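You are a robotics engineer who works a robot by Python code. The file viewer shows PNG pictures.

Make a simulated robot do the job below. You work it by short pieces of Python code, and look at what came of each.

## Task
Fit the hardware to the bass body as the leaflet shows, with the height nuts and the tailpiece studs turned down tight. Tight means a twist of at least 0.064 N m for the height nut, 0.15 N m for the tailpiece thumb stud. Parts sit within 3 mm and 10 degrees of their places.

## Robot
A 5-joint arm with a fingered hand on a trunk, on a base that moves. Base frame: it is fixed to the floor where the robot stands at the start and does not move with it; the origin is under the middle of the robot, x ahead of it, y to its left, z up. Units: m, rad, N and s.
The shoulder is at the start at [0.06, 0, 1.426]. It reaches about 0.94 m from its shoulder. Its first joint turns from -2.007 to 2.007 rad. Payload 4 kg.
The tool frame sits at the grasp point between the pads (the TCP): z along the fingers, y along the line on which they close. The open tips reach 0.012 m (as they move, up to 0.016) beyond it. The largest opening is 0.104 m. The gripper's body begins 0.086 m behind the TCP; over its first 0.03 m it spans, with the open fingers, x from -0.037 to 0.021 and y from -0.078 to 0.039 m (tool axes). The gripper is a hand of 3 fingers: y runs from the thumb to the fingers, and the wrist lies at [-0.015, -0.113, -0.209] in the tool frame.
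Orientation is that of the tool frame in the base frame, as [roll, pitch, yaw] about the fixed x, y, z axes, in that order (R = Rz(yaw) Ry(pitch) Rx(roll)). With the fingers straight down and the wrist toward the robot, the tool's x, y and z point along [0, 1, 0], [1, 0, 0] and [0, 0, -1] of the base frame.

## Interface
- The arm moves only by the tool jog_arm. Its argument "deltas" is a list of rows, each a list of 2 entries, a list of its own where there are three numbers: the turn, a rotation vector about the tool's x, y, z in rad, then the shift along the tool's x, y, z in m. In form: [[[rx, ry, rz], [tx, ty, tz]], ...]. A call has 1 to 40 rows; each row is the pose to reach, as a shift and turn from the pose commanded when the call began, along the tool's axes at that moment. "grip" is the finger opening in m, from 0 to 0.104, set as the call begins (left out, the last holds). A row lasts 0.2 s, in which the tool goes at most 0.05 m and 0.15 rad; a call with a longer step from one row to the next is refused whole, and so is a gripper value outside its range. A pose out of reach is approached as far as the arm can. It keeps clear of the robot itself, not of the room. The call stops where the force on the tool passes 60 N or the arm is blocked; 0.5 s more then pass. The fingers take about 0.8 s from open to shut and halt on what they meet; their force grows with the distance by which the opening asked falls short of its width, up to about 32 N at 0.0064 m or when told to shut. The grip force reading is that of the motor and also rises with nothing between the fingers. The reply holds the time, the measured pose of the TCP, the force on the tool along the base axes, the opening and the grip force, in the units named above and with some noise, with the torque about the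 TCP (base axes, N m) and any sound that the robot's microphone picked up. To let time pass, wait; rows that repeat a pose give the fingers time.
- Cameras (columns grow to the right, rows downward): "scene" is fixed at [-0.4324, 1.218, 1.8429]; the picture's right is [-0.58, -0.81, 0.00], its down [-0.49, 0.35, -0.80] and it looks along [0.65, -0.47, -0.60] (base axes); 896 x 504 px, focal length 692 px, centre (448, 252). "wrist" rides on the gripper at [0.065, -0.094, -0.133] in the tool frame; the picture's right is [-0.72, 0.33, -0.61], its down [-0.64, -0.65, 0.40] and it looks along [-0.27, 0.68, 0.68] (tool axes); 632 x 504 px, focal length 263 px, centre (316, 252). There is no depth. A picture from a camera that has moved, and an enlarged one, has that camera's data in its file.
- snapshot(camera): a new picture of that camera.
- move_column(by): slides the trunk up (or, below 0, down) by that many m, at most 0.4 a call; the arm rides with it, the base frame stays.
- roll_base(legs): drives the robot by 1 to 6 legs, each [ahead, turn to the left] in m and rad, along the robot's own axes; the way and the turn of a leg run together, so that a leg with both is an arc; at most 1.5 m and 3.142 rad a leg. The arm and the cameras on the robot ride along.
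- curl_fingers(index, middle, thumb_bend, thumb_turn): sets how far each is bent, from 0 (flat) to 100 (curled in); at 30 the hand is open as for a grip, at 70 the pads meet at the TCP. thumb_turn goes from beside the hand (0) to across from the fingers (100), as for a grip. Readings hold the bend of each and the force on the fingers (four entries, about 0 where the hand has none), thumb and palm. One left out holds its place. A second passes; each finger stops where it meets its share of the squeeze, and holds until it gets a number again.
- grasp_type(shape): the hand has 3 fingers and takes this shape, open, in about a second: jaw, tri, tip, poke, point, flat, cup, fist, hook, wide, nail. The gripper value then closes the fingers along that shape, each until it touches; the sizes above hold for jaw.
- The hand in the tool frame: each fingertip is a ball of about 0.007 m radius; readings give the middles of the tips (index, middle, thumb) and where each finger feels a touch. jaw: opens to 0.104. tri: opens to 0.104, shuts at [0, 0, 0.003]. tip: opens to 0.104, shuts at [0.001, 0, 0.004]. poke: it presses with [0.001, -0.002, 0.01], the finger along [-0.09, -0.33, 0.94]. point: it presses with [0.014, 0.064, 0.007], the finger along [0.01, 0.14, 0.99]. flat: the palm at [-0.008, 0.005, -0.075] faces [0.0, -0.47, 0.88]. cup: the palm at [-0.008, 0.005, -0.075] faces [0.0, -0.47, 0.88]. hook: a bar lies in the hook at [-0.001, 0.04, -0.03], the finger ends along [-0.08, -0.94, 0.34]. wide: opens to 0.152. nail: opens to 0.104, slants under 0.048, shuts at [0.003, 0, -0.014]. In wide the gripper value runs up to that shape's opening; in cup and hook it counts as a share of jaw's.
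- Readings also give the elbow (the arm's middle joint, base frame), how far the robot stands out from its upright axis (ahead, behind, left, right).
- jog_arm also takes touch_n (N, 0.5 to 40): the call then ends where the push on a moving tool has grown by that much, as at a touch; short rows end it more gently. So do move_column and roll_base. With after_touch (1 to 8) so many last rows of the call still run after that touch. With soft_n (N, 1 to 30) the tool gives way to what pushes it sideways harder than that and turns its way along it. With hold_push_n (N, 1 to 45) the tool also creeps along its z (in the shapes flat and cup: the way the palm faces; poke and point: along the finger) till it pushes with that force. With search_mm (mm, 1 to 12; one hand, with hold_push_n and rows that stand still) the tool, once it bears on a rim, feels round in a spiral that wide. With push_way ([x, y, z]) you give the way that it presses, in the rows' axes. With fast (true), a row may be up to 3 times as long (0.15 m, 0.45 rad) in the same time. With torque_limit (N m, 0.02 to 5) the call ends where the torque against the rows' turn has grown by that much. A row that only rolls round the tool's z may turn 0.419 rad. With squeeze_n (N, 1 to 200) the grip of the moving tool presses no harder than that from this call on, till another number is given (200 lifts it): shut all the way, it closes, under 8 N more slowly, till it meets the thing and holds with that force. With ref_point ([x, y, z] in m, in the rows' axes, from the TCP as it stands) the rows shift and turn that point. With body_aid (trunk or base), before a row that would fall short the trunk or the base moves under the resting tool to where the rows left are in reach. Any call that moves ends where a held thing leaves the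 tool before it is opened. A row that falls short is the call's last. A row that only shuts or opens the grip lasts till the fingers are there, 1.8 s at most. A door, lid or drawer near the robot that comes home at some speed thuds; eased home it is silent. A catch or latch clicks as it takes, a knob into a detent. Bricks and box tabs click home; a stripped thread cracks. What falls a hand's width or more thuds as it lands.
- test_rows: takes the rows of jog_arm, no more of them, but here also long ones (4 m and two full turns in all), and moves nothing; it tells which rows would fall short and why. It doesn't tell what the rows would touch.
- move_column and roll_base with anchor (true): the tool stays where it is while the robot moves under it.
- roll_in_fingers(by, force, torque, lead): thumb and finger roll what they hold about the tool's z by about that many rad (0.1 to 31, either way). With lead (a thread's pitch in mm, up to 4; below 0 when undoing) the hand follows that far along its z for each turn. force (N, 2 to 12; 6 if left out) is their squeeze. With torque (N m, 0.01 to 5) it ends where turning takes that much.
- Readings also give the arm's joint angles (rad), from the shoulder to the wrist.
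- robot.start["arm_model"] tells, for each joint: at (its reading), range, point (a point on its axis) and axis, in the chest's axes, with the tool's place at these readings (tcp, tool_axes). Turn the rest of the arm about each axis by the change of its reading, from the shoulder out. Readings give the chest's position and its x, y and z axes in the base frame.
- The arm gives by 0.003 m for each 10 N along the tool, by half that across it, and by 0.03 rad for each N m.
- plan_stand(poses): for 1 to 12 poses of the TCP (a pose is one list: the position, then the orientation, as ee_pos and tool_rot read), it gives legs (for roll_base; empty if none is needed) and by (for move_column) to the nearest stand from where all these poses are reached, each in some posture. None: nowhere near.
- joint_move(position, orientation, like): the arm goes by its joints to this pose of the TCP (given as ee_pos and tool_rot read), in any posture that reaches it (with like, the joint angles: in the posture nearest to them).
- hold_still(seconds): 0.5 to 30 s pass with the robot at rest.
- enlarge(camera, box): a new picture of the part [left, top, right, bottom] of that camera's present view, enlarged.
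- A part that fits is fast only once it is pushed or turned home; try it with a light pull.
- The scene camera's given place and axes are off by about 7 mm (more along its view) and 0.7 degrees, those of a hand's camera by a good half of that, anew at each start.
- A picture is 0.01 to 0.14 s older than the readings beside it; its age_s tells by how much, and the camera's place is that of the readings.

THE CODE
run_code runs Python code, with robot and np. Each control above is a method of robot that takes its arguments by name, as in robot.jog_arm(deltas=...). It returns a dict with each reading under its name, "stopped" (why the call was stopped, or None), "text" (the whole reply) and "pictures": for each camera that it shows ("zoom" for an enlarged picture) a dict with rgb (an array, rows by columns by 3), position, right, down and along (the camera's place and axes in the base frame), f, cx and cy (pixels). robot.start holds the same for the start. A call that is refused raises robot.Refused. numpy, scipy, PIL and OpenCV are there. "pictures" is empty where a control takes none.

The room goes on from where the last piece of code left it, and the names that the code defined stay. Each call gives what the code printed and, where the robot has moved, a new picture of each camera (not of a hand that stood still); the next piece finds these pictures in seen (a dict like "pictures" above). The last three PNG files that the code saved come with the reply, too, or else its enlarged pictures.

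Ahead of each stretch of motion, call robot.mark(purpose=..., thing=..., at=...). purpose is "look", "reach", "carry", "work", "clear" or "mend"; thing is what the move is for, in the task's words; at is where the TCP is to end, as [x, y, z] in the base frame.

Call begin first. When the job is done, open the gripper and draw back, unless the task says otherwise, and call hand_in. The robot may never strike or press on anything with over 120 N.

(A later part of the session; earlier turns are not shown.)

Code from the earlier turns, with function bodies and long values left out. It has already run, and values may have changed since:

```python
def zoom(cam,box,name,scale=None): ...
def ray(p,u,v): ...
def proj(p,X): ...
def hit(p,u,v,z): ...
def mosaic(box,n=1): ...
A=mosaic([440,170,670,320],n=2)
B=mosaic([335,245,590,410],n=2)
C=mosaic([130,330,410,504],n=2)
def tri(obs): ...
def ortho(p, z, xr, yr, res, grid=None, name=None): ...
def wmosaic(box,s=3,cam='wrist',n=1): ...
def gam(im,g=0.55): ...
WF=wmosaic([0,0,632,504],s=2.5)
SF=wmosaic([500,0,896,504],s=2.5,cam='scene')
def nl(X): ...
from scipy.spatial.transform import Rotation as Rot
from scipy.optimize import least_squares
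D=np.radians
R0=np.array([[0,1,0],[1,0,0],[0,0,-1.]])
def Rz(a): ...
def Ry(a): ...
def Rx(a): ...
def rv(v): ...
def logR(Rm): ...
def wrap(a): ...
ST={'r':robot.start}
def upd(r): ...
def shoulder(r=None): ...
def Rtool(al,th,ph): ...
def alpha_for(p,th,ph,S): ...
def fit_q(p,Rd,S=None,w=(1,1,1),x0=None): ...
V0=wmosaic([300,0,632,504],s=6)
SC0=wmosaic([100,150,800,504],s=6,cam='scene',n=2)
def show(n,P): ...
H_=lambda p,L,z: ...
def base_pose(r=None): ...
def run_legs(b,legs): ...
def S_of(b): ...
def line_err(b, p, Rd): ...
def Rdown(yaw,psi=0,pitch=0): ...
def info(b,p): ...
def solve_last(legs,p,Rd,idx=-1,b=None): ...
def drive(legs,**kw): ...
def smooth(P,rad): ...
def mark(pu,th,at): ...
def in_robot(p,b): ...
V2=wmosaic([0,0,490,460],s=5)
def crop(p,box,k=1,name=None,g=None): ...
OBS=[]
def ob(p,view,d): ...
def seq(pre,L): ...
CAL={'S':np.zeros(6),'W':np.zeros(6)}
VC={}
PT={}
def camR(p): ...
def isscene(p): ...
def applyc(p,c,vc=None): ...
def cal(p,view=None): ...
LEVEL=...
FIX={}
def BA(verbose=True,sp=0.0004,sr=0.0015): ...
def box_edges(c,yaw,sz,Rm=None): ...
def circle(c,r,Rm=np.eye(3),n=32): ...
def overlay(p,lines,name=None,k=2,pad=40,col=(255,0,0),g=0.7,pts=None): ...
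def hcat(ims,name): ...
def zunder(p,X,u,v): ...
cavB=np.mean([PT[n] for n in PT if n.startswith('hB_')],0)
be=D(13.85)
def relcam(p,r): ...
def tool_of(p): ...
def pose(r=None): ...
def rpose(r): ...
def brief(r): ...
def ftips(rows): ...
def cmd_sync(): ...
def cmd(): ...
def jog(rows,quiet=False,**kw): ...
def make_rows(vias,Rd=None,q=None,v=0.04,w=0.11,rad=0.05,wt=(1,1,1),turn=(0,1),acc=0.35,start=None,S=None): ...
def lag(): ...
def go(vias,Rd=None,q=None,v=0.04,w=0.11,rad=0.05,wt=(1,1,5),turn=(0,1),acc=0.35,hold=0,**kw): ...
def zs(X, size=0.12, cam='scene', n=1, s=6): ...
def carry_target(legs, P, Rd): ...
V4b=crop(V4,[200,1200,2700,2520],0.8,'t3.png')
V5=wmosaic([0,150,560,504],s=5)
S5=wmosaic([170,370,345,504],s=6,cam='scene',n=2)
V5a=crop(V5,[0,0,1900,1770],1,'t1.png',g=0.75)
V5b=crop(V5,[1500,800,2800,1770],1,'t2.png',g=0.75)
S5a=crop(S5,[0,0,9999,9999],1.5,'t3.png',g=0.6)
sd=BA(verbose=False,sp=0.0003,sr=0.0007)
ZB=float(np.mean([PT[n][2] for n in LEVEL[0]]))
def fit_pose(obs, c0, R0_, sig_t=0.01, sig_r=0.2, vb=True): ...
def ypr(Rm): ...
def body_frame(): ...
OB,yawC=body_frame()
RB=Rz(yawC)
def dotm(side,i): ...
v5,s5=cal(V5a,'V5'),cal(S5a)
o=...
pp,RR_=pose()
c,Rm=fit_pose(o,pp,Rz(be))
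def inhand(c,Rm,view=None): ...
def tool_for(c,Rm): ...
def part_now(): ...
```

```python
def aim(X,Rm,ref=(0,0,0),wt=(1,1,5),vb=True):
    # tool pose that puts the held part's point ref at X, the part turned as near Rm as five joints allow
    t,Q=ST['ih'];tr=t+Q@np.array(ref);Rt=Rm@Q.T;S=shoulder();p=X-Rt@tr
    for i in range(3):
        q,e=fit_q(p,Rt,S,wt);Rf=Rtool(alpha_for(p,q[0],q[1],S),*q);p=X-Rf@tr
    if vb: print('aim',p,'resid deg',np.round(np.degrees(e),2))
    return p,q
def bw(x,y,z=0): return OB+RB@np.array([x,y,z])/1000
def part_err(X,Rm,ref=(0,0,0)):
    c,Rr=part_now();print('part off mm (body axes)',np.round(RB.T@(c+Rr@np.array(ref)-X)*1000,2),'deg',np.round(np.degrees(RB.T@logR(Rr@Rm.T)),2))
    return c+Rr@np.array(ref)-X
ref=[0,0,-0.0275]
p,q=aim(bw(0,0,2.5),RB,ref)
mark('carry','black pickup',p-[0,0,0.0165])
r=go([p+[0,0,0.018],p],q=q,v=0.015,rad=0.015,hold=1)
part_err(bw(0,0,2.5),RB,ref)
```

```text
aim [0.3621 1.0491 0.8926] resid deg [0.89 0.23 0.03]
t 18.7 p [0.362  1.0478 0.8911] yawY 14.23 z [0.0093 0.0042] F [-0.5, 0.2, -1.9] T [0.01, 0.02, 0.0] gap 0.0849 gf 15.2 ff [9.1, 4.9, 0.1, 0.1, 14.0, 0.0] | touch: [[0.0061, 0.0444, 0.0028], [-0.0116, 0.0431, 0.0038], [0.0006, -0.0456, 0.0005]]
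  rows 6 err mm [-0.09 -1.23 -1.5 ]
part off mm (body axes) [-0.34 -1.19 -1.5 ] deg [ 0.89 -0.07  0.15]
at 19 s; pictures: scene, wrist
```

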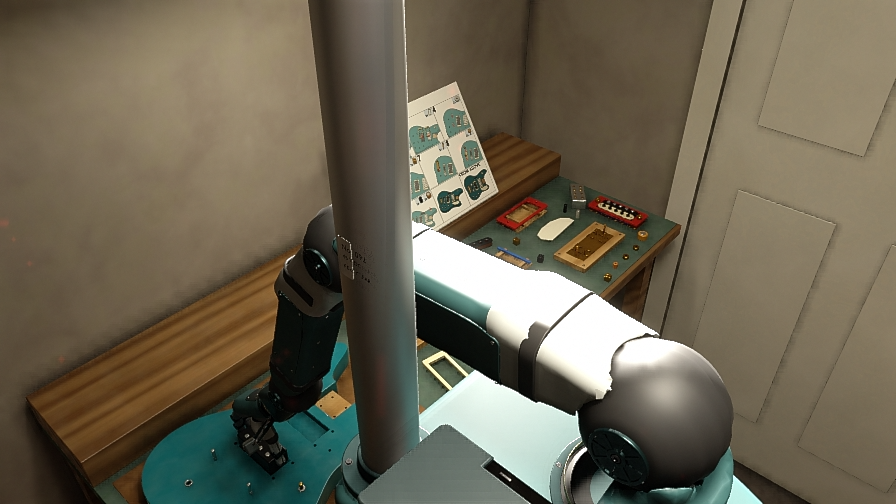

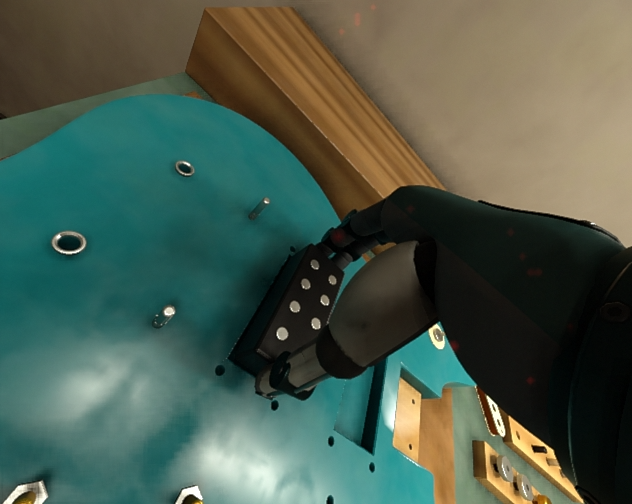

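```python
from scipy.ndimage import map_coordinates,gaussian_filter
def _img(p):
    if '_f' not in p or p['_f'].shape!=p['rgb'].shape or p.get('_id') is not p['rgb']:
        p['_f']=gaussian_filter((p['rgb']/255.)**0.7,(1.0,1.0,0));p['_id']=p['rgb']
    return p['_f']
def profile(im,uv,nr,w):
    t=np.arange(-w,w+0.01,0.5);P=uv[:,None,:]+nr[:,None,:]*t[None,:,None]-0.5
    V=np.stack([map_coordinates(im[...,c],[P[...,1],P[...,0]],order=1,mode='nearest') for c in range(3)],-1)
    G=np.gradient(V,axis=1);return t,np.linalg.norm(G,axis=2),G.sum(2)
def find_circle(p,X,r,Rm=np.eye(3),w=10,sign=0,arc=None):
    # centre (pixels) of a flat circle near the projection of X
    th=np.linspace(0,2*np.pi,60,endpoint=False) if arc is None else np.linspace(arc[0],arc[1],60)
    U=np.stack([np.cos(th),np.sin(th),0*th],1)@Rm.T;Tn=np.stack([-np.sin(th),np.cos(th),0*th],1)@Rm.T
    c=proj(p,X);uv0=proj(p,X+r*U);tg=proj(p,X+r*U+1e-5*Tn)-uv0;nr=np.stack([tg[:,1],-tg[:,0]],1);nr/=np.linalg.norm(nr,axis=1)[:,None]
    nr*=np.sign(((uv0-c)*nr).sum(1))[:,None];rad=((uv0-c)*nr).sum(1)
    x0,y0=(uv0.min(0)-w-12).astype(int);x1,y1=(uv0.max(0)+w+12).astype(int)
    if x1<0 or y1<0 or c[0]<5 or c[1]<5 or c[0]>p['rgb'].shape[1]-5 or c[1]>p['rgb'].shape[0]-5: return None
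    x0=max(x0,0);y0=max(y0,0)
    im=gaussian_filter((p['rgb'][y0:y1,x0:x1]/255.)**0.7,(1,1,0));off=np.array([x0,y0])
    gy,gx=np.gradient(im,axis=(0,1))
    def score(du,dv,k):
        P=c+(uv0-c)*k-off-0.5;Px=P[:,0]+np.asarray(du)[...,None];Py=P[:,1]+np.asarray(dv)[...,None]
        g=np.stack([map_coordinates(gx[...,i],[Py,Px],order=1)*nr[:,0]+map_coordinates(gy[...,i],[Py,Px],order=1)*nr[:,1] for i in range(3)],-1)
        s=np.linalg.norm(g,axis=-1) if sign==0 else np.maximum(0,sign*g.sum(-1))
        return np.sqrt(s).mean(-1)
    best=(-1,)
    g=np.arange(-w,w+0.1,1.0);DU,DV=np.meshgrid(g,g)
    for k in (0.92,0.96,1,1.04,1.08):
        s=score(DU,DV,k);i=np.unravel_index(s.argmax(),s.shape)
        if s[i]>best[0]: best=(s[i],DU[i],DV[i],k)
    g=np.arange(-1.5,1.51,0.25);DU,DV=np.meshgrid(g+best[1],g+best[2]);k0=best[3]
    for k in k0+np.arange(-0.03,0.031,0.01):
        s=score(DU,DV,k);i=np.unravel_index(s.argmax(),s.shape)
        if s[i]>=best[0]: best=(s[i],DU[i],DV[i],k)
    return c+best[1:3],best[3]*r,best[0]
def circ_xy(p,X,r,**kw):
    o=find_circle(p,X,r,**kw)
    if o is None: return None
    return hit(p,*o[0],X[2]),o[1],o[2],o[0]
V6=wmosaic([40,150,400,480],s=5);v6=cal(V6)
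S6=zs(OB,0.2);s6=cal(S6)
HOLES={'hB_FL':(53,20),'hB_FR':(53,-20),'hB_NL':(-53,20),'hB_NR':(-53,-20),'hN_FL':(53,-68),'hN_FR':(53,-108),'hN_NL':(-53,-68),'hN_NR':(-53,-108),'pg1':(-80,-78),'pg2':(-102,-112),'pg3':(-88,-168),'th1':(84,-20),'th2':(84,-64)}
for nm,p in (('v5',cal(V5,'V5')),('v6',v6),('s6',s6),('SC0',cal(SC0))):
    for n in ['hB_NL','hB_NR','hN_NL','hN_NR','pg1','hB_FL']:
        X=bw(*HOLES[n]);o=circ_xy(p,X,0.0026,w=12)
        if o: print(nm,n,np.round(RB.T@(o[0]-X)*1000,2)[:2],round(o[1]*1000,2),round(o[2],3))
c,Rm=part_now()
E=box_edges(c+Rm@[0,0,-0.014],0,np.array([0.089,0.038,0.027]),Rm)+[circle(bw(*HOLES[n]),0.0026) for n in HOLES if n[:2]=='hB']
hcat([overlay(v6,E,k=1.2),overlay(s6,E,k=2.5)],'t1.png')
```

```text
v5 hB_NL [-0.06 -0.01] 2.89 0.322
v5 hB_NR [-0.09 -0.02] 2.89 0.386
v5 hN_NL [-0.11 -0.06] 2.86 0.398
v5 hN_NR [-0.14 -0.06] 2.83 0.378
v5 pg1 [-0.13 -0.02] 2.86 0.497
v5 hB_FL [-0.02 -0.13] 2.81 0.265
v6 hB_NL [-0.87 -0.58] 2.89 0.257
v6 hB_NR [-0.82 -0.31] 2.89 0.337
v6 hN_NL [-0.75 -0.03] 2.86 0.365
v6 hN_NR [-0.71  0.18] 2.86 0.355
v6 hB_FL [-1.44 -0.46] 2.76 0.216
s6 hB_NL [-0.73  0.21] 2.6 0.229
s6 hB_NR [-0.49  0.12] 2.73 0.319
s6 hN_NL [-0.43  0.08] 2.76 0.369
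s6 hB_FL [0.01 0.25] 2.73 0.253
SC0 hB_NL [-0.49  0.2 ] 2.73 0.366
SC0 hB_NR [-0.44  0.17] 2.76 0.359
SC0 hN_NL [-0.5   0.14] 2.76 0.371
SC0 hN_NR [-0.57  0.11] 2.73 0.377
SC0 pg1 [-0.56  0.2 ] 2.76 0.365
SC0 hB_FL [-0.15  0.1 ] 2.73 0.357
at 19 s; pictures: t1.png
```

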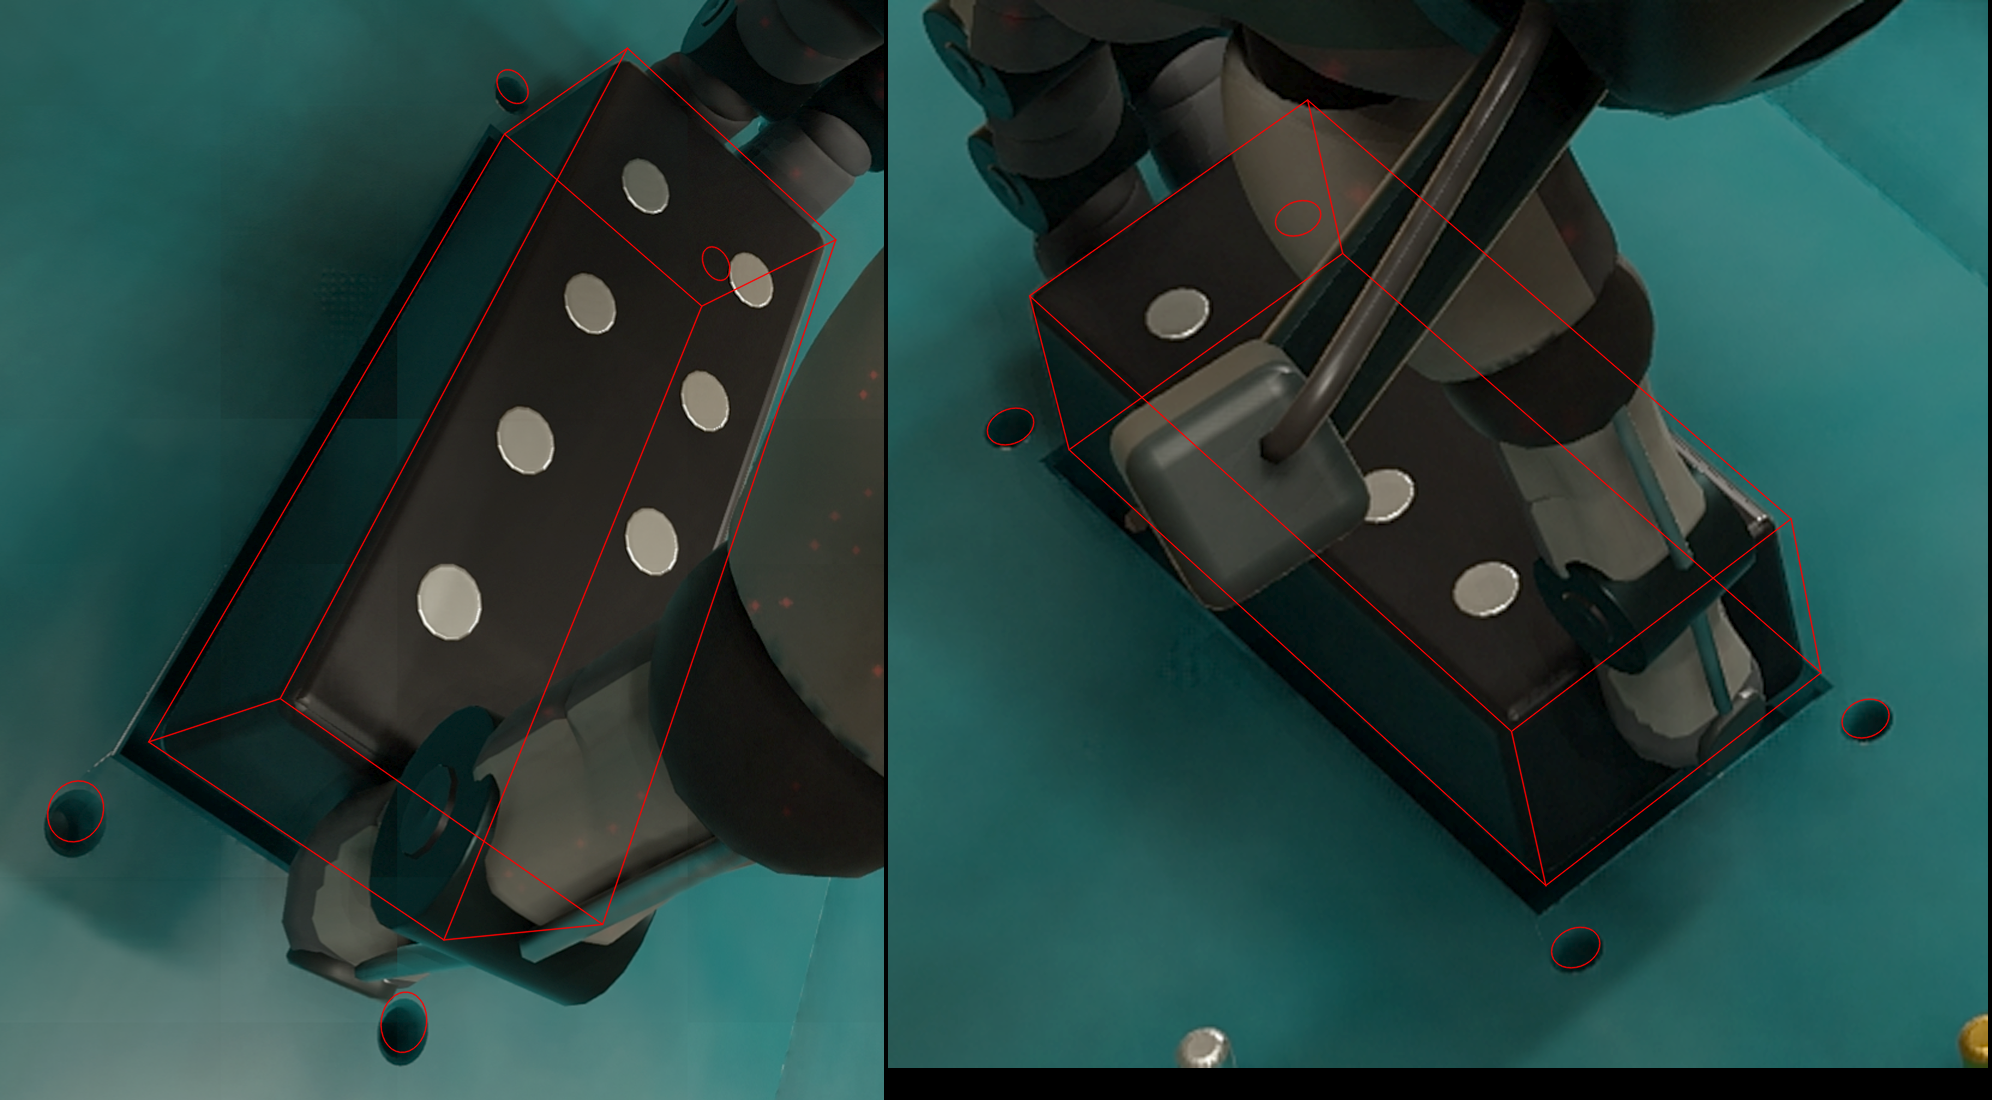

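```python
def auto_ob(p,view,names,rad,w=12,minscore=0.2,sign=0):
    c=cal(p,view);out={}
    for n in names:
        o=find_circle(c,PT[n],rad,w=w,sign=sign)
        if o is None or o[2]<minscore: print('  miss',view,n,o);continue
        OBS[:]=[x for x in OBS if not(x[0]==view and x[2]==n)]
        out[n]=tuple(o[0])
    ob(p,view,out);return out
auto_ob(SC0,'S',list(HOLES),0.0028,w=6)
auto_ob(V5,'V5',['hB_NL','hB_NR','hN_NL','hN_NR','pg1','hB_FL'],0.0028,w=6)
auto_ob(V6,'V6',['hB_NL','hB_NR','hN_NL','hN_NR','hB_FL'],0.0028)
for nm,p in (('S',cal(SC0)),('V5',cal(V5,'V5')),('V6',v6)):
    for n in ('buF','buN'):
        for rad in (0.0062,):
            print(nm,n,find_circle(p,PT[n],rad,w=14,sign=-1))
for n in ('postF','postN'):
    for nm,p in (('S',cal(SC0)),('V5',cal(V5,'V5')),('V6',v6)): print(nm,n,find_circle(p,PT[n],0.0015,w=14,sign=-1),proj(p,PT[n]))
crop(V6,[0,0,1800,1650],1,'t1.png',g=0.7);
```

```text
S buF (array([ 531.278 , 1996.6869]), np.float64(0.005952), np.float64(0.5539943351101874))
S buN None
V5 buF (array([850.0876, 195.8675]), np.float64(0.006013999999999999), np.float64(0.48006412925913605))
V5 buN (array([326.2467, 560.2516]), np.float64(0.005952), np.float64(0.5374363869827813))
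V6 buF (array([725.4231,  90.0289]), np.float64(0.005952), np.float64(0.4432822816303329))
V6 buN (array([146.0966, 461.0724]), np.float64(0.005889999999999999), np.float64(0.49526889519635997))
S postF (array([ 679.3207, 1805.9547]), np.float64(0.001335), np.float64(0.507945927826874)) [ 676.8207 1801.4547]
V5 postF (array([1214.4966,  345.005 ]), np.float64(0.001335), np.float64(0.35468507181211595)) [1218.7466  340.005 ]
V6 postF (array([1127.5559,  257.7219]), np.float64(0.001335), np.float64(0.3738601286453195)) [1135.0559  242.2219]
S postN (array([ 893.8246, 2012.4798]), np.float64(0.001335), np.float64(0.4436886972032574)) [ 890.0746 2006.9798]
V5 postN (array([747.113 , 859.5894]), np.float64(0.0016650000000000002), np.float64(0.4769289772447347)) [747.113  856.3394]
V6 postN (array([645.9175, 804.2738]), np.float64(0.0015450000000000001), np.float64(0.3279036618100466)) [644.4175 788.7738]
at 19 s; pictures: t1.png
```

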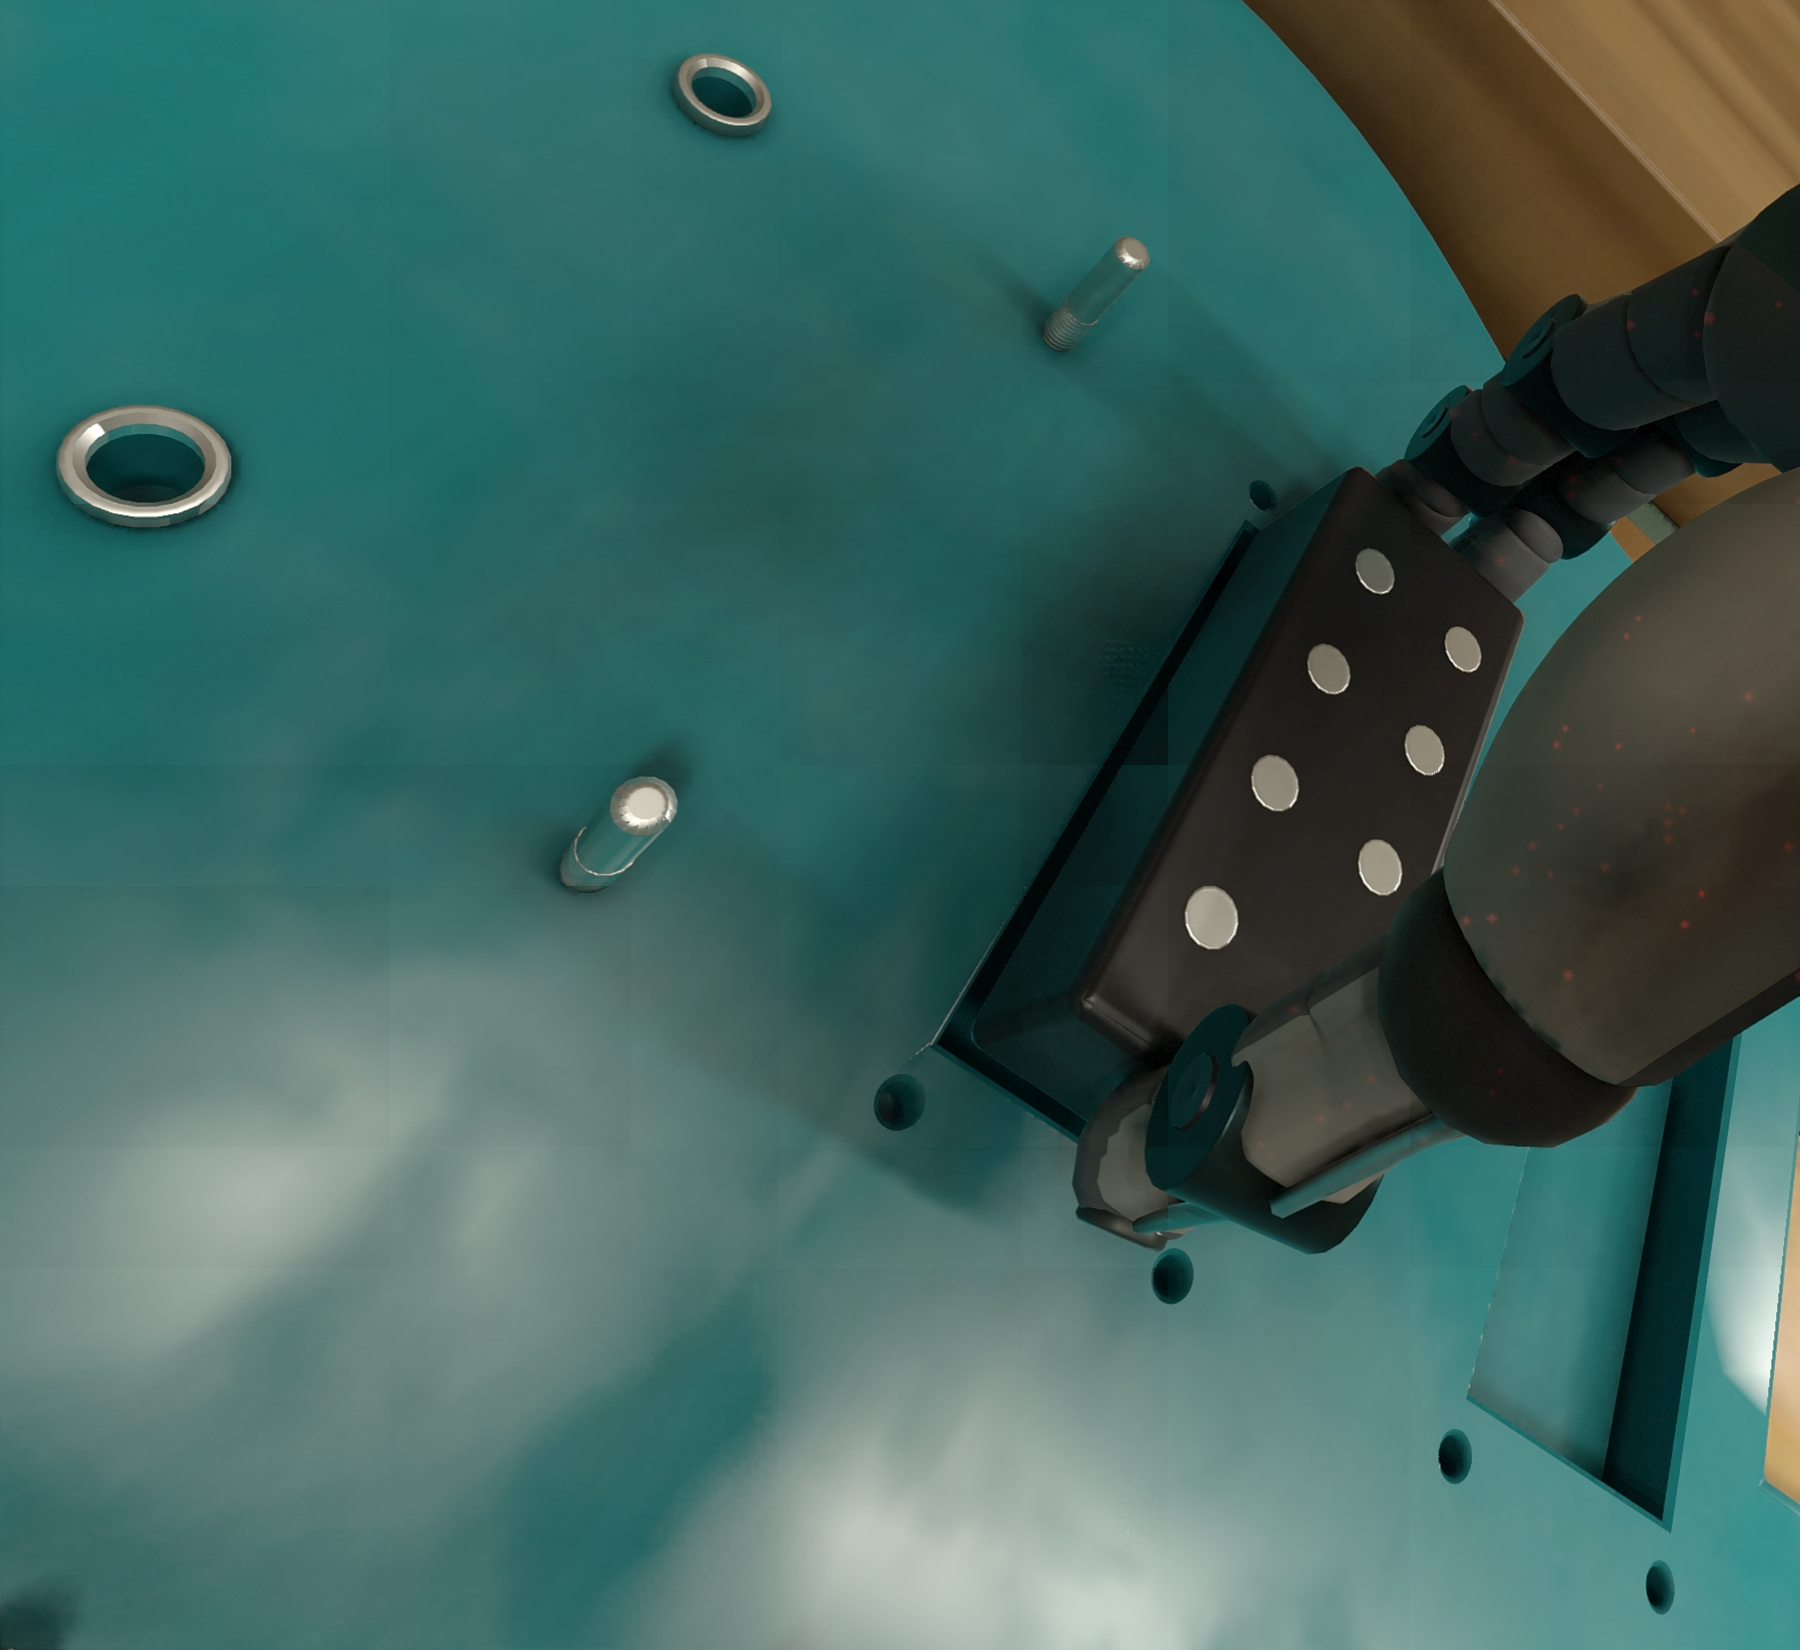

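```python
auto_ob(SC0,'S',['buF'],0.006,w=8,sign=-1);auto_ob(V5,'V5',['buF','buN'],0.006,w=8,sign=-1);auto_ob(V6,'V6',['buF','buN'],0.006,w=16,sign=-1)
ob(V6,'V6',{'postF':(1133,251),'postN':(645,803)})
LEVEL+= [['buF','buN'],['postF','postN']]
CPV={'V2':np.array(V2['position'])}
for n in list(FIX): FIX[n]=(FIX[n][0],0.0005,'V2')
def BA(verbose=True,sp=0.0008,sr=0.001):
    names=sorted({o[2] for o in OBS});names=[n for n in names if len({o[0] for o in OBS if o[2]==n})>1 or n in FIX]
    views=sorted({o[0] for o in OBS}-{'S'});O=[o for o in OBS if o[2] in names]
    X0=np.array([PT[n] if n in PT else (FIX[n][0] if n in FIX else tri([(cal(o[1]),o[3],o[4]) for o in O if o[2]==n])[0]) for n in names])
    ix=np.array([names.index(o[2]) for o in O]);iv=np.array([-1 if o[0]=='S' else views.index(o[0]) for o in O])
    P0=np.array([o[1]['position'] for o in O]);RR=np.array([camR(o[1]) for o in O]);f=np.array([o[1]['f'] for o in O])
    uv=np.array([[(o[3]-o[1]['cx'])/o[1]['f'],(o[4]-o[1]['cy'])/o[1]['f']] for o in O]);nv=len(views)
    sc=iv<0;GL=[[names.index(n) for n in G if n in names] for G in LEVEL]
    def res(x,raw=False):
        cs,cw=x[:6],x[6:12];vc=np.vstack([x[12:12+6*nv].reshape(nv,6),np.zeros((1,6))]);X=x[12+6*nv:].reshape(-1,3)
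        c=np.where(sc[:,None],cs,cw)
        pos=P0+np.einsum('nij,nj->ni',RR,c[:,:3])+vc[iv,:3]
        Rm=Rot.from_rotvec(vc[iv,3:]).as_matrix()@RR@Rot.from_rotvec(c[:,3:]).as_matrix()
        Y=np.einsum('nji,nj->ni',Rm,X[ix]-pos);e=(Y[:,:2]/Y[:,2:]-uv)*f[:,None]
        if raw: return e
        out=[e.ravel()/0.8,cs[:3]/0.008,cs[3:]/0.012,cw[:3]/0.004,cw[3:]/0.007,(vc[:-1,:3]/sp).ravel(),(vc[:-1,3:]/sr).ravel()]
        for g in GL:
            if len(g)>1: out.append((X[g,2]-X[g,2].mean())/0.00015)
        for n,(P,s,vw) in FIX.items():
            k=vc[views.index(vw)];out.append((X[names.index(n)]-(P+k[:3]+np.cross(k[3:],P-CPV[vw])))/s)
        return np.concatenate(out)
    x0=np.r_[CAL['S'],CAL['W'],np.concatenate([VC.get(v,np.zeros(6)) for v in views]),X0.ravel()]
    s=least_squares(res,x0,x_scale=0.001,loss='soft_l1',f_scale=2.0)
    x=s.x;CAL['S']=x[:6];CAL['W']=x[6:12]
    for i,v in enumerate(views): VC[v]=x[12+6*i:18+6*i]
    for n,X in zip(names,x[12+6*nv:].reshape(-1,3)): PT[n]=X
    e=res(x,True);cov=np.linalg.inv(s.jac.T@s.jac);sd=np.sqrt(np.diag(cov))
    if verbose:
        print('rms',np.sqrt((e**2).mean()));print('S',CAL['S']*1000,sd[:6]*1000);print('W',CAL['W']*1000,sd[6:12]*1000)
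        for v in views: print(v,VC[v]*1000)
        print([(o[0],o[2],np.round(ee,1).tolist()) for o,ee in zip(O,e) if np.abs(ee).max()>2.5])
    return dict(zip(names,sd[12+6*nv:].reshape(-1,3)))
sd=BA()
ZB=float(np.mean([PT[n][2] for n in LEVEL[0]]));OB,yawC=body_frame();RB=Rz(yawC);print(OB,np.degrees(yawC),PT['rkNb'][2],PT['pbNb'][2])
for n in ['postF','postN','buF','buN','sh1','sw','th1','th2','pg1','pg2','pg3']: print(n,np.round(RB.T@(PT[n]-OB)*1000,2))
def dots_obs(p,c,Rm,ids,w=12):
    o=[]
    for s_,i in ids:
        f=find_circle(p,c+Rm@np.array(dotm(s_,i)),0.003,Rm,w=w)
        if f: o.append((p,dotm(s_,i),*f[0]))
    return o
WD=[('L',0),('L',1),('L',2),('L',3),('R',0),('R',1),('R',2)]
c,Rm=part_now()
c,Rm=fit_pose(dots_obs(cal(V6,'V6'),c,Rm,WD)+dots_obs(cal(S6),c,Rm,[('L',0),('L',3)]),c,Rm)
def off(c,Rm,X,Rt,ref=(0,0,0)):
    e=c+Rm@np.array(ref)-X;print('off mm (body axes)',np.round(RB.T@e*1000,2),'deg',np.round(np.degrees(RB.T@logR(Rm@Rt.T)),2));return e
off(c,Rm,bw(0,0,2.5),RB,ref);inhand(c,Rm,'V6');print(cmd()[0],pose()[0]+VC['V6'][:3],ST['r']['ee_pos'])
```

```text
rms 0.5866283716002029
S [  3.0889  -2.9461   3.7324   5.3717 -13.0037  -9.5125] [1.5096 1.4311 1.4878 0.9413 1.0165 0.8412]
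W [ 0.8269  1.1846  1.7739 -0.6034  1.3905  2.0656] [0.3518 0.364  0.6343 0.8949 0.8401 0.889 ]
V0 [-0.118  -0.504   0.7226 -0.6178 -0.3504 -0.2279]
V1 [ 0.1154  0.1209  0.2212 -0.9986  1.1188  0.5119]
V2 [ 0.0637  0.2051 -0.3549  0.1682 -0.9092  1.0141]
V4 [-0.4214  0.0376 -0.6594 -0.0784 -0.2557 -1.8346]
V5 [ 0.0751 -0.3697 -0.5551  1.3429  0.0377  1.3953]
V6 [ 0.2544  0.5629  0.6492  0.5686  0.1117 -1.0403]
[('S', 'r2NR', [1.3, -3.4]), ('S', 'r1NL', [-0.2, -3.4]), ('V1', 'r2NL', [-3.7, -0.9]), ('V1', 'r2FR', [0.3, 2.8])]
body res mm [-0.05  0.03  0.27 -0.13  0.02 -0.02  0.05 -0.03 -0.29  0.13 -0.1   0.05  0.04 -0.02  0.06  0.01]
[0.3618 1.0478 0.8638] 13.931701645868204 0.818864059057729 0.8193117394391073
postF [50.05 61.99 24.46]
postN [-49.89  62.1   24.52]
buF [ 42.23 117.98   2.33]
buN [-41.91 117.96   2.45]
sh1 [-104.07    2.08   13.8 ]
sw [  98.35 -180.43   18.27]
th1 [ 83.96 -20.01   0.02]
th2 [ 83.94 -64.    -0.03]
pg1 [-80.02 -77.98  -0.02]
pg2 [-102.3  -111.83    0.07]
pg3 [ -88.33 -167.98   -0.04]
res [-0.3  0.3  0.1 -0.5 -0.1 -0.1 -0.2  0.4 -0.2  0.5  0.2 -0.5  0.  -0.1 -0.1 -1.   0.1 -0.1] sd [0.49 0.17 0.6  8.67 6.5  2.86]
off mm (body axes) [ 0.05 -0.5  -0.25] deg [ 0.81 -0.22  0.12]
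in hand mm [-1.35 -0.57 -1.8 ] [0.353  0.6716 0.1265]
[0.3621 1.0491 0.8926] [0.3622 1.0484 0.8918] [0.3612, 1.0492, 0.8928]
at 19 s; pictures: none, as the robot has not moved
```

```python
def shift(dv,n=None,step=0.003,hold=0,pre=None,**kw):
    # straight move by dv (base axes), keeping wrist pitch and roll; pre is a sideways part done in the first row
    p0,Rc=cmd();S=shoulder();q,_=fit_q(p0,Rc,S);dv=np.asarray(dv,float);pre=np.zeros(3) if pre is None else np.asarray(pre)
    n=n or max(1,int(np.ceil(np.linalg.norm(dv)/step)));rows=[]
    Rref=Rtool(alpha_for(p0,q[0],q[1],S),*q)
    for i in range(1,n+1):
        P=p0+pre+dv*i/n;Rr=Rtool(alpha_for(P,q[0],q[1],S),*q)
        rows.append([logR(Rref.T@Rr).tolist(),(Rc.T@(P-p0)).tolist()])
    return jog(rows+[rows[-1]]*hold,**kw)
def brief(r):
    p,Rm=rpose(r)
    yaw=np.degrees(np.arctan2(Rm[1,1],Rm[0,1]))
    s='t %.1f p %s yawY %.2f z %s F %s T %s gap %.4f gf %.1f ff %s'%(r['t'],p,yaw,Rm[:2,2],r['contact_force'],r['torque'],r['finger_gap'],r['grip_force'],r['finger forces'])
    if r.get('stopped'): s+=' STOPPED: '+str(r['stopped'])
    known=('t:','ee_pos','tool_rot','contact_force','torque:','finger_gap','grip_force','shape','bend','finger forces','fingertips:','joint angles','elbow','trunk travel','robot x','stands out','chest ','joints allow')
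    ex=[l for l in r['text'].split('\n') if l.strip() and not l.startswith(known)]
    print(s,'|',' / '.join(ex))
def go(vias,Rd=None,q=None,v=0.04,w=0.11,rad=0.05,wt=(1,1,5),turn=(0,1),acc=0.35,hold=0,**kw):
    rows=make_rows(vias,Rd,q,v,w,rad,wt,turn,acc)
    rows+= [rows[-1]]*hold
    return jog(rows,**kw)
mark('work','black pickup',cmd()[0]-[0,0,0.0165])
r=shift([0,0,-0.019],pre=RB@[0,0.0004,0],step=0.003,touch_n=6)
print(cmd()[0],pose()[0])
```

```text
t 21.1 p [0.3623 1.0502 0.8773] yawY 14.16 z [0.0117 0.0091] F [0.1, -0.1, 1.0] T [0.02, -0.02, -0.04] gap 0.0843 gf 15.2 ff [9.0, 5.3, 0.0, 0.0, 14.2, 0.1] STOPPED: stopped in row 7: the force on the tool changed by as much as was asked; the commanded pose now lies on the row's line, as far along as the tool got | touch: [[0.0065, 0.0431, 0.0027], [-0.0106, 0.0431, 0.0039], [-0.0008, -0.0469, 0.0005]] / stopped in row 7: the force on the tool changed by as much as was asked; the commanded pose now lies on the row's line, as far along as the tool got
[0.3623 1.0497 0.8754] [0.3623 1.0491 0.8767]
at 21 s; pictures: scene, wrist
```

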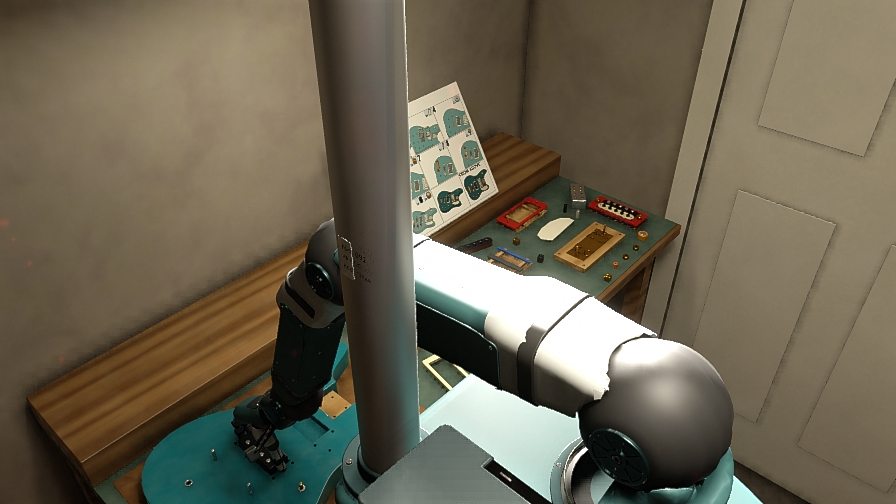

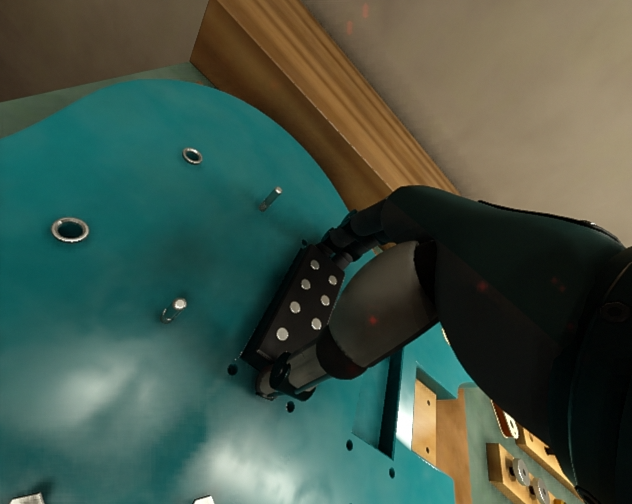

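```python
def tob(X): return RB.T@(np.asarray(X)-OB)*1000
def hit_plane(p,u,v,X0,nrm):
    d=ray(p,u,v);o=np.array(p['position']);return o+d*((X0-o)@nrm)/(d@nrm)
v6=cal(V6,'V6')
print(tob(hit(v6,1670,1530,ZB)),tob(hit(v6,1663,1521,ZB-0.0008)),tob(hit(v6,1467,1398,ZB)))
for uv in [(1603,1480),(1672,1090),(1663,1521),(1727,1050)]: print(tob(hit_plane(v6,*uv,bw(0,-88-19.4),RB[:,1])))
MARKS={**{n:((*HOLES[n],0),0.0028,0) for n in HOLES},'buF':((42.1,118,2.4),0.006,-1),'buN':((-42.0,118,2.4),0.006,-1)}
def locate(p,names,w=16,vb=True,extra=()):
    # wrist picture -> calibrated picture, placed on known marks
    c=cal(p);O=list(extra)
    for n in names:
        X=bw(*MARKS[n][0]);o=find_circle(c,X,MARKS[n][1],w=w,sign=MARKS[n][2])
        if o is not None and o[2]>0.18: O.append((X,o[0]))
        elif vb: print('  miss',n)
    def res(x):
        q=applyc(p,CAL['W'],x);return np.r_[np.concatenate([proj(q,X)-uv for X,uv in O])/0.8,x[:3]/0.0008,x[3:]/0.001]
    s=least_squares(res,np.zeros(6),x_scale=0.001,loss='cauchy',f_scale=2)
    if vb: print('  locate',np.round(s.x*1000,2),'res',np.round(s.fun[:-6]*0.8,1))
    VC['now']=s.x;return applyc(p,CAL['W'],s.x)
pose();V7=wmosaic([40,130,410,490],s=5);v7=locate(V7,['buF','buN','hB_NL','hB_NR','hN_NL','hN_NR'])
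S7=zs(OB,0.2);c,Rm=part_now()
c,Rm=fit_pose(dots_obs(v7,c,Rm,WD)+dots_obs(cal(S7),c,Rm,[('L',0),('L',3)]),c,Rm);off(c,Rm,OB,RB)
hcat([gam(crop(V7,[800,450,1850,1500])['rgb'],0.6),gam(crop(S7,[0,0,9999,9999],1.7)['rgb'],0.6)],'t1.png')
```

```text
[ -46.2992 -108.2511    0.    ] [ -45.5734 -107.4897   -0.8   ] [-46.4362 -67.5369   0.    ]
[ -41.4874 -107.4     -13.53  ]
[  20.1115 -107.4     -13.3937]
[ -45.5993 -107.4      -0.7158]
[  26.2459 -107.4      -1.77  ]
  locate [ 0.04  0.68 -0.53  0.32 -0.22 -0.08] res [ 0.1 -0.4 -0.1  0.6  0.3 -0.7 -0.1 -0.1 -0.2  0.1 -0.1  0.3]
res [-0.2 -0.1  0.2 -0.  -0.4 -0.1 -0.   0.1  0.2  0.  -0.3  0.   0.2  0.1  0.3 -0.5  0.2 -0.6] sd [0.49 0.17 0.6  8.66 6.46 2.79]
off mm (body axes) [ 0.18  0.33 14.37] deg [-0.11  0.06  0.21]
at 21 s; pictures: none, as the robot has not moved
```

```python
Z0=[[0,0,0],[0,0,0]]
mark('work','black pickup',cmd()[0])
r=jog([Z0]*4,hold_push_n=10);c1=cmd()[0];print(c1)
r=shift([0,0,0.8785-c1[2]],n=2,hold=2);print(cmd()[0])
```

```text
t 22.2 p [0.3627 1.0504 0.8769] yawY 14.33 z [0.0173 0.0075] F [-0.9, -1.0, 7.1] T [-0.05, -0.03, -0.03] gap 0.0837 gf 15.0 ff [8.0, 7.7, 0.1, 0.0, 14.6, 0.0] | mean force: [-0.87, -1.08, 6.19] / touch: [[0.0062, 0.0432, 0.0034], [-0.0111, 0.0453, 0.0057], [-0.001, -0.0476, -0.0001]]
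[0.3623 1.0497 0.8714]
t 23.1 p [0.3619 1.0492 0.878 ] yawY 14.16 z [0.0129 0.0084] F [0.2, -0.6, -1.7] T [0.02, 0.0, 0.0] gap 0.0838 gf 14.5 ff [8.8, 4.8, 0.1, 0.0, 13.5, 0.1] | mean force: [0.15, -0.73, -1.38] / touch: [[0.0064, 0.0429, 0.0043], [-0.0113, 0.043, 0.0045], [-0.0004, -0.0474, -0.0008]]
[0.3623 1.0497 0.8785]
at 23 s; pictures: scene, wrist
```

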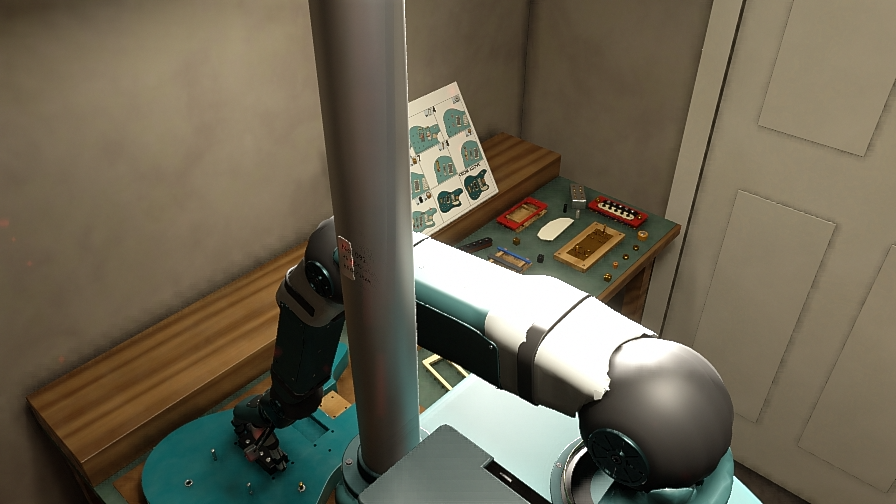

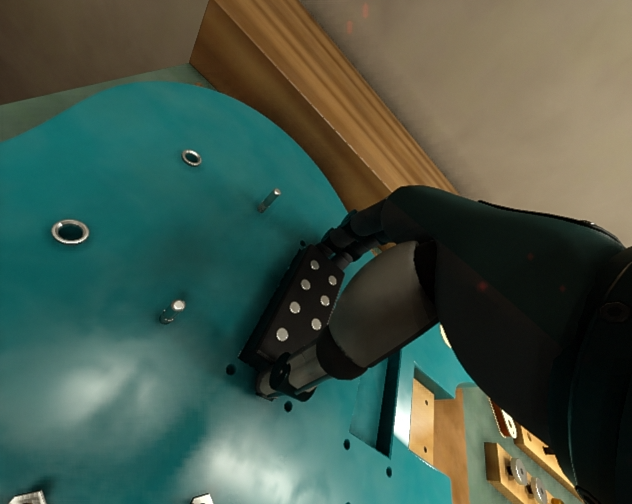

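```python
be=yawC;Nv=np.array([np.cos(be),np.sin(be)]);Lv=np.array([-np.sin(be),np.cos(be)])
Ac,Bc,Cc=cal(A),cal(B),cal(C);ZT=0.819
for n,p,u,v,z in [('legL',cal(WF,'V0'),550,443,0),('legL2',cal(WF,'V0'),574,451,0),('stool',cal(WF,'V0'),530,274,0),('legR',cal(SF),277,1075,0),('legR3',cal(SF),295,1052,0),('door',cal(SF),353,1022,0),('corner',cal(SF),452,563,ZT),('edge',cal(SF),0,968,ZT),('edge2',Cc,1440,1040,ZT),('shelf',Ac,715,35,ZT)]:
    X=hit(p,u,v,z);print(n,X,nl(X))
print('leaf',nl(PT['leaf']),nl(PT['leafL']))
dots=np.array([PT[n] for n in PT if n[:2] in('cL','cR')]);cC=dots.mean(0);u=np.linalg.svd(dots-cC)[2][0];yawCh=np.arctan(u[1]/u[0]);print(cC,np.degrees(yawCh),nl(cC))
v4b=cal(V4b,'V4')
for n,o in (('silver',[(Ac,830,241),(v4b,1782,858)]),('black',[(Ac,753,208),(v4b,1769,726)]),('rednut',[(Ac,947,172)])):
    X=tri(o)[0] if len(o)>1 else hit(*o[0],0.846);print(n,X,Rz(-yawCh)@(X-cC)*1000)
print('red corner',Rz(-yawCh)@(hit(Ac,892,205,0.838)-cC)*1000,Rz(-yawCh)@(hit(Ac,957,156,0.838)-cC)*1000)
```

```text
legL [0.182 1.182 0.   ] [0.4613 1.1034]
legL2 [0.2288 1.1927 0.    ] [0.5093 1.1026]
stool [0.0294 1.6139 0.    ] [0.4171 1.5593]
legR [ 0.4927 -0.0814 -0.    ] [ 0.4586 -0.1976]
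legR3 [ 0.5065 -0.1292  0.    ] [ 0.4605 -0.2474]
door [ 0.4983 -0.2325  0.    ] [ 0.4276 -0.3457]
corner [ 0.4571 -0.1418  0.819 ] [ 0.4096 -0.2477]
edge [0.2814 0.597  0.819 ] [0.4169 0.5116]
edge2 [0.2017 0.9344 0.819 ] [0.4207 0.8584]
shelf [ 0.8297 -0.0517  0.819 ] [ 0.7928 -0.2499]
leaf [0.7981 0.0346] [0.8011 0.4548]
[ 0.7016 -0.0015  0.8468] -38.73955105996971 [ 0.6806 -0.1703]
silver [0.631  0.0637 0.8488] [-95.903    6.6438   1.9725]
black [0.6704 0.0729 0.8484] [-70.858  38.422   1.612]
rednut [ 0.646  -0.0222  0.846 ] [-30.428  -50.9875  -0.8302]
red corner [-47.2464 -25.9044  -8.8302] [ -3.3487 -59.255   -8.8302]
at 23 s; pictures: none, as the robot has not moved
```

```python
def from_nl(n,l): return n*Nv+l*Lv
def check_legs(legs,P=None,b=None):
    b=base_pose() if b is None else b;b0=b.copy();m={'legL':9,'legR':9,'wall':9,'edge':9,'stool':9};hp=[]
    for d,a in legs:
        for t in np.linspace(0,1,21):
            c=run_legs(b,[[d*t,a*t]]);n,l=nl(c)
            m['legL']=min(m['legL'],np.hypot(max(0.46-n,0,n-0.99),max(1.10-l,0,l-1.155))-0.30)
            m['legR']=min(m['legR'],np.hypot(max(0.455-n,0,n-0.99),max(-0.25-l,0,l+0.195))-0.30)
            m['wall']=min(m['wall'],l+0.34-0.30);m['stool']=min(m['stool'],np.hypot(n-0.65,l-1.6)-0.28-0.30)
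            for cx,cy in ((-0.055,0.13),(-0.055,-0.13),(-0.175,0.13),(-0.175,-0.13)):
                m['edge']=min(m['edge'],0.412-nl(c[:2]+Rz(c[2])[:2,:2]@[cx,cy])[0])
            if P is not None and abs(t*4-round(t*4))<1e-6: hp.append(nl(c[:2]+Rz(c[2]-b0[2])[:2,:2]@(np.asarray(P)[:2]-b0[:2])))
        b=run_legs(b,[[d,a]])
    print('  clear',{k:round(float(v),3) for k,v in m.items()});
    if hp: print('  hand nl',np.round(hp,2).tolist())
def solve_arc(p,Rd,r=None,n=None,x0=(0.5,0.3),b=None,head=None):
    b=base_pose() if b is None else b
    def f(x):
        c=run_legs(b,[x]);o=[line_err(c,p,Rd)*10]
        if r is not None: o.append(np.linalg.norm(np.asarray(p)[:2]-S_of(c)[:2])-r)
        if n is not None: o.append(nl(c)[0]-n)
        if head is not None: o.append(0.2*wrap(c[2]-be-D(head)))
        return o
    s=least_squares(f,x0);L=[list(map(float,s.x))];print('legs',np.round(L,3).tolist(),s.fun);info(run_legs(b,L),p);return L
Ph=np.r_[cC[:2],0.925];Rh=Rdown(yawCh)
legs=solve_arc(Ph,Rh,r=0.645,x0=(0.6,0.8))
Pc,Rc=carry_target(legs,Ph,Rh);print(Pc,nl(Pc));check_legs(legs,Pc)
```

```text
legs [[0.661, 0.828]] [-0.  0.]
base nl [0.2346 0.3751] head -44.1 r 0.645 q1 -7.2
[-0.1703  0.2387  0.925 ] [-0.1079  0.2727]
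  clear {'legL': 0.185, 'legR': 0.311, 'wall': 0.415, 'edge': 0.126, 'stool': 0.331}
  hand nl [[-0.11, 0.27], [0.05, 0.1], [0.24, -0.03], [0.45, -0.12], [0.68, -0.17]]
at 23 s; pictures: none, as the robot has not moved
```

```python
mark('clear','black pickup',cmd()[0]+[0,0,0.05])
r=shift([0,0,-0.002],n=1)
r=jog([Z0],grip=0.104)
p0,_=cmd()
mark('reach','chrome pickup',np.r_[cC[:2],0.844])
r=go([p0+[0,0,0.065],Pc+[0,0,0.005]],Rd=Rc,v=0.047,rad=0.06)
legs=solve_arc(Ph,Rh,r=0.645,x0=legs[0]);check_legs(legs,cmd()[0])
r=drive(legs);print(line_err(base_pose(),Ph,Rh))
```

```text
t 23.6 p [0.3619 1.0487 0.8774] yawY 14.16 z [0.0129 0.0084] F [0.7, -0.7, -2.0] T [0.0, -0.01, -0.06] gap 0.0838 gf 15.4 ff [8.7, 4.7, 0.0, 0.0, 13.7, 0.2] | touch: [[0.0062, 0.0432, 0.004], [-0.0107, 0.0424, 0.0041], [0.0011, -0.0469, -0.0003]]
t 25.4 p [0.3616 1.048  0.8774] yawY 14.16 z [0.0129 0.0084] F [-0.4, 0.2, -0.2] T [0.0, -0.04, 0.06] gap 0.0988 gf 0.0 ff [0.0, 0.0, 0.1, 0.0, 0.0, 0.1] | mean force: [-0.07, -0.21, -0.5]
t 30.8 p [-0.1694  0.2385  0.9303] yawY -86.05 z [-0.001   0.0005] F [0.5, -0.3, -0.1] T [0.03, -0.02, -0.01] gap 0.0988 gf 0.2 ff [0.1, 0.0, 0.1, 0.0, 0.0, 0.0] | 
legs [[0.661, 0.83]] [0. 0.]
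base nl [0.2346 0.375 ] head -44.1 r 0.645 q1 -7.3
  clear {'legL': 0.186, 'legR': 0.311, 'wall': 0.415, 'edge': 0.127, 'stool': 0.331}
  hand nl [[-0.11, 0.27], [0.05, 0.1], [0.24, -0.03], [0.45, -0.12], [0.68, -0.17]]
t 35.0 p [ 0.698  -0.0058  0.9307] yawY -38.95 z [-0.     -0.0026] F [0.5, -0.6, -0.2] T [-0.01, -0.02, 0.0] gap 0.0988 gf 0.0 ff [0.0, 0.0, 0.1, 0.0, 0.0, 0.1] | 
  base [ 0.1346  0.4202 -0.5314] [0.2318 0.3754] -44.37662058526604
0.002274120300060245
at 35 s; pictures: scene, wrist
```

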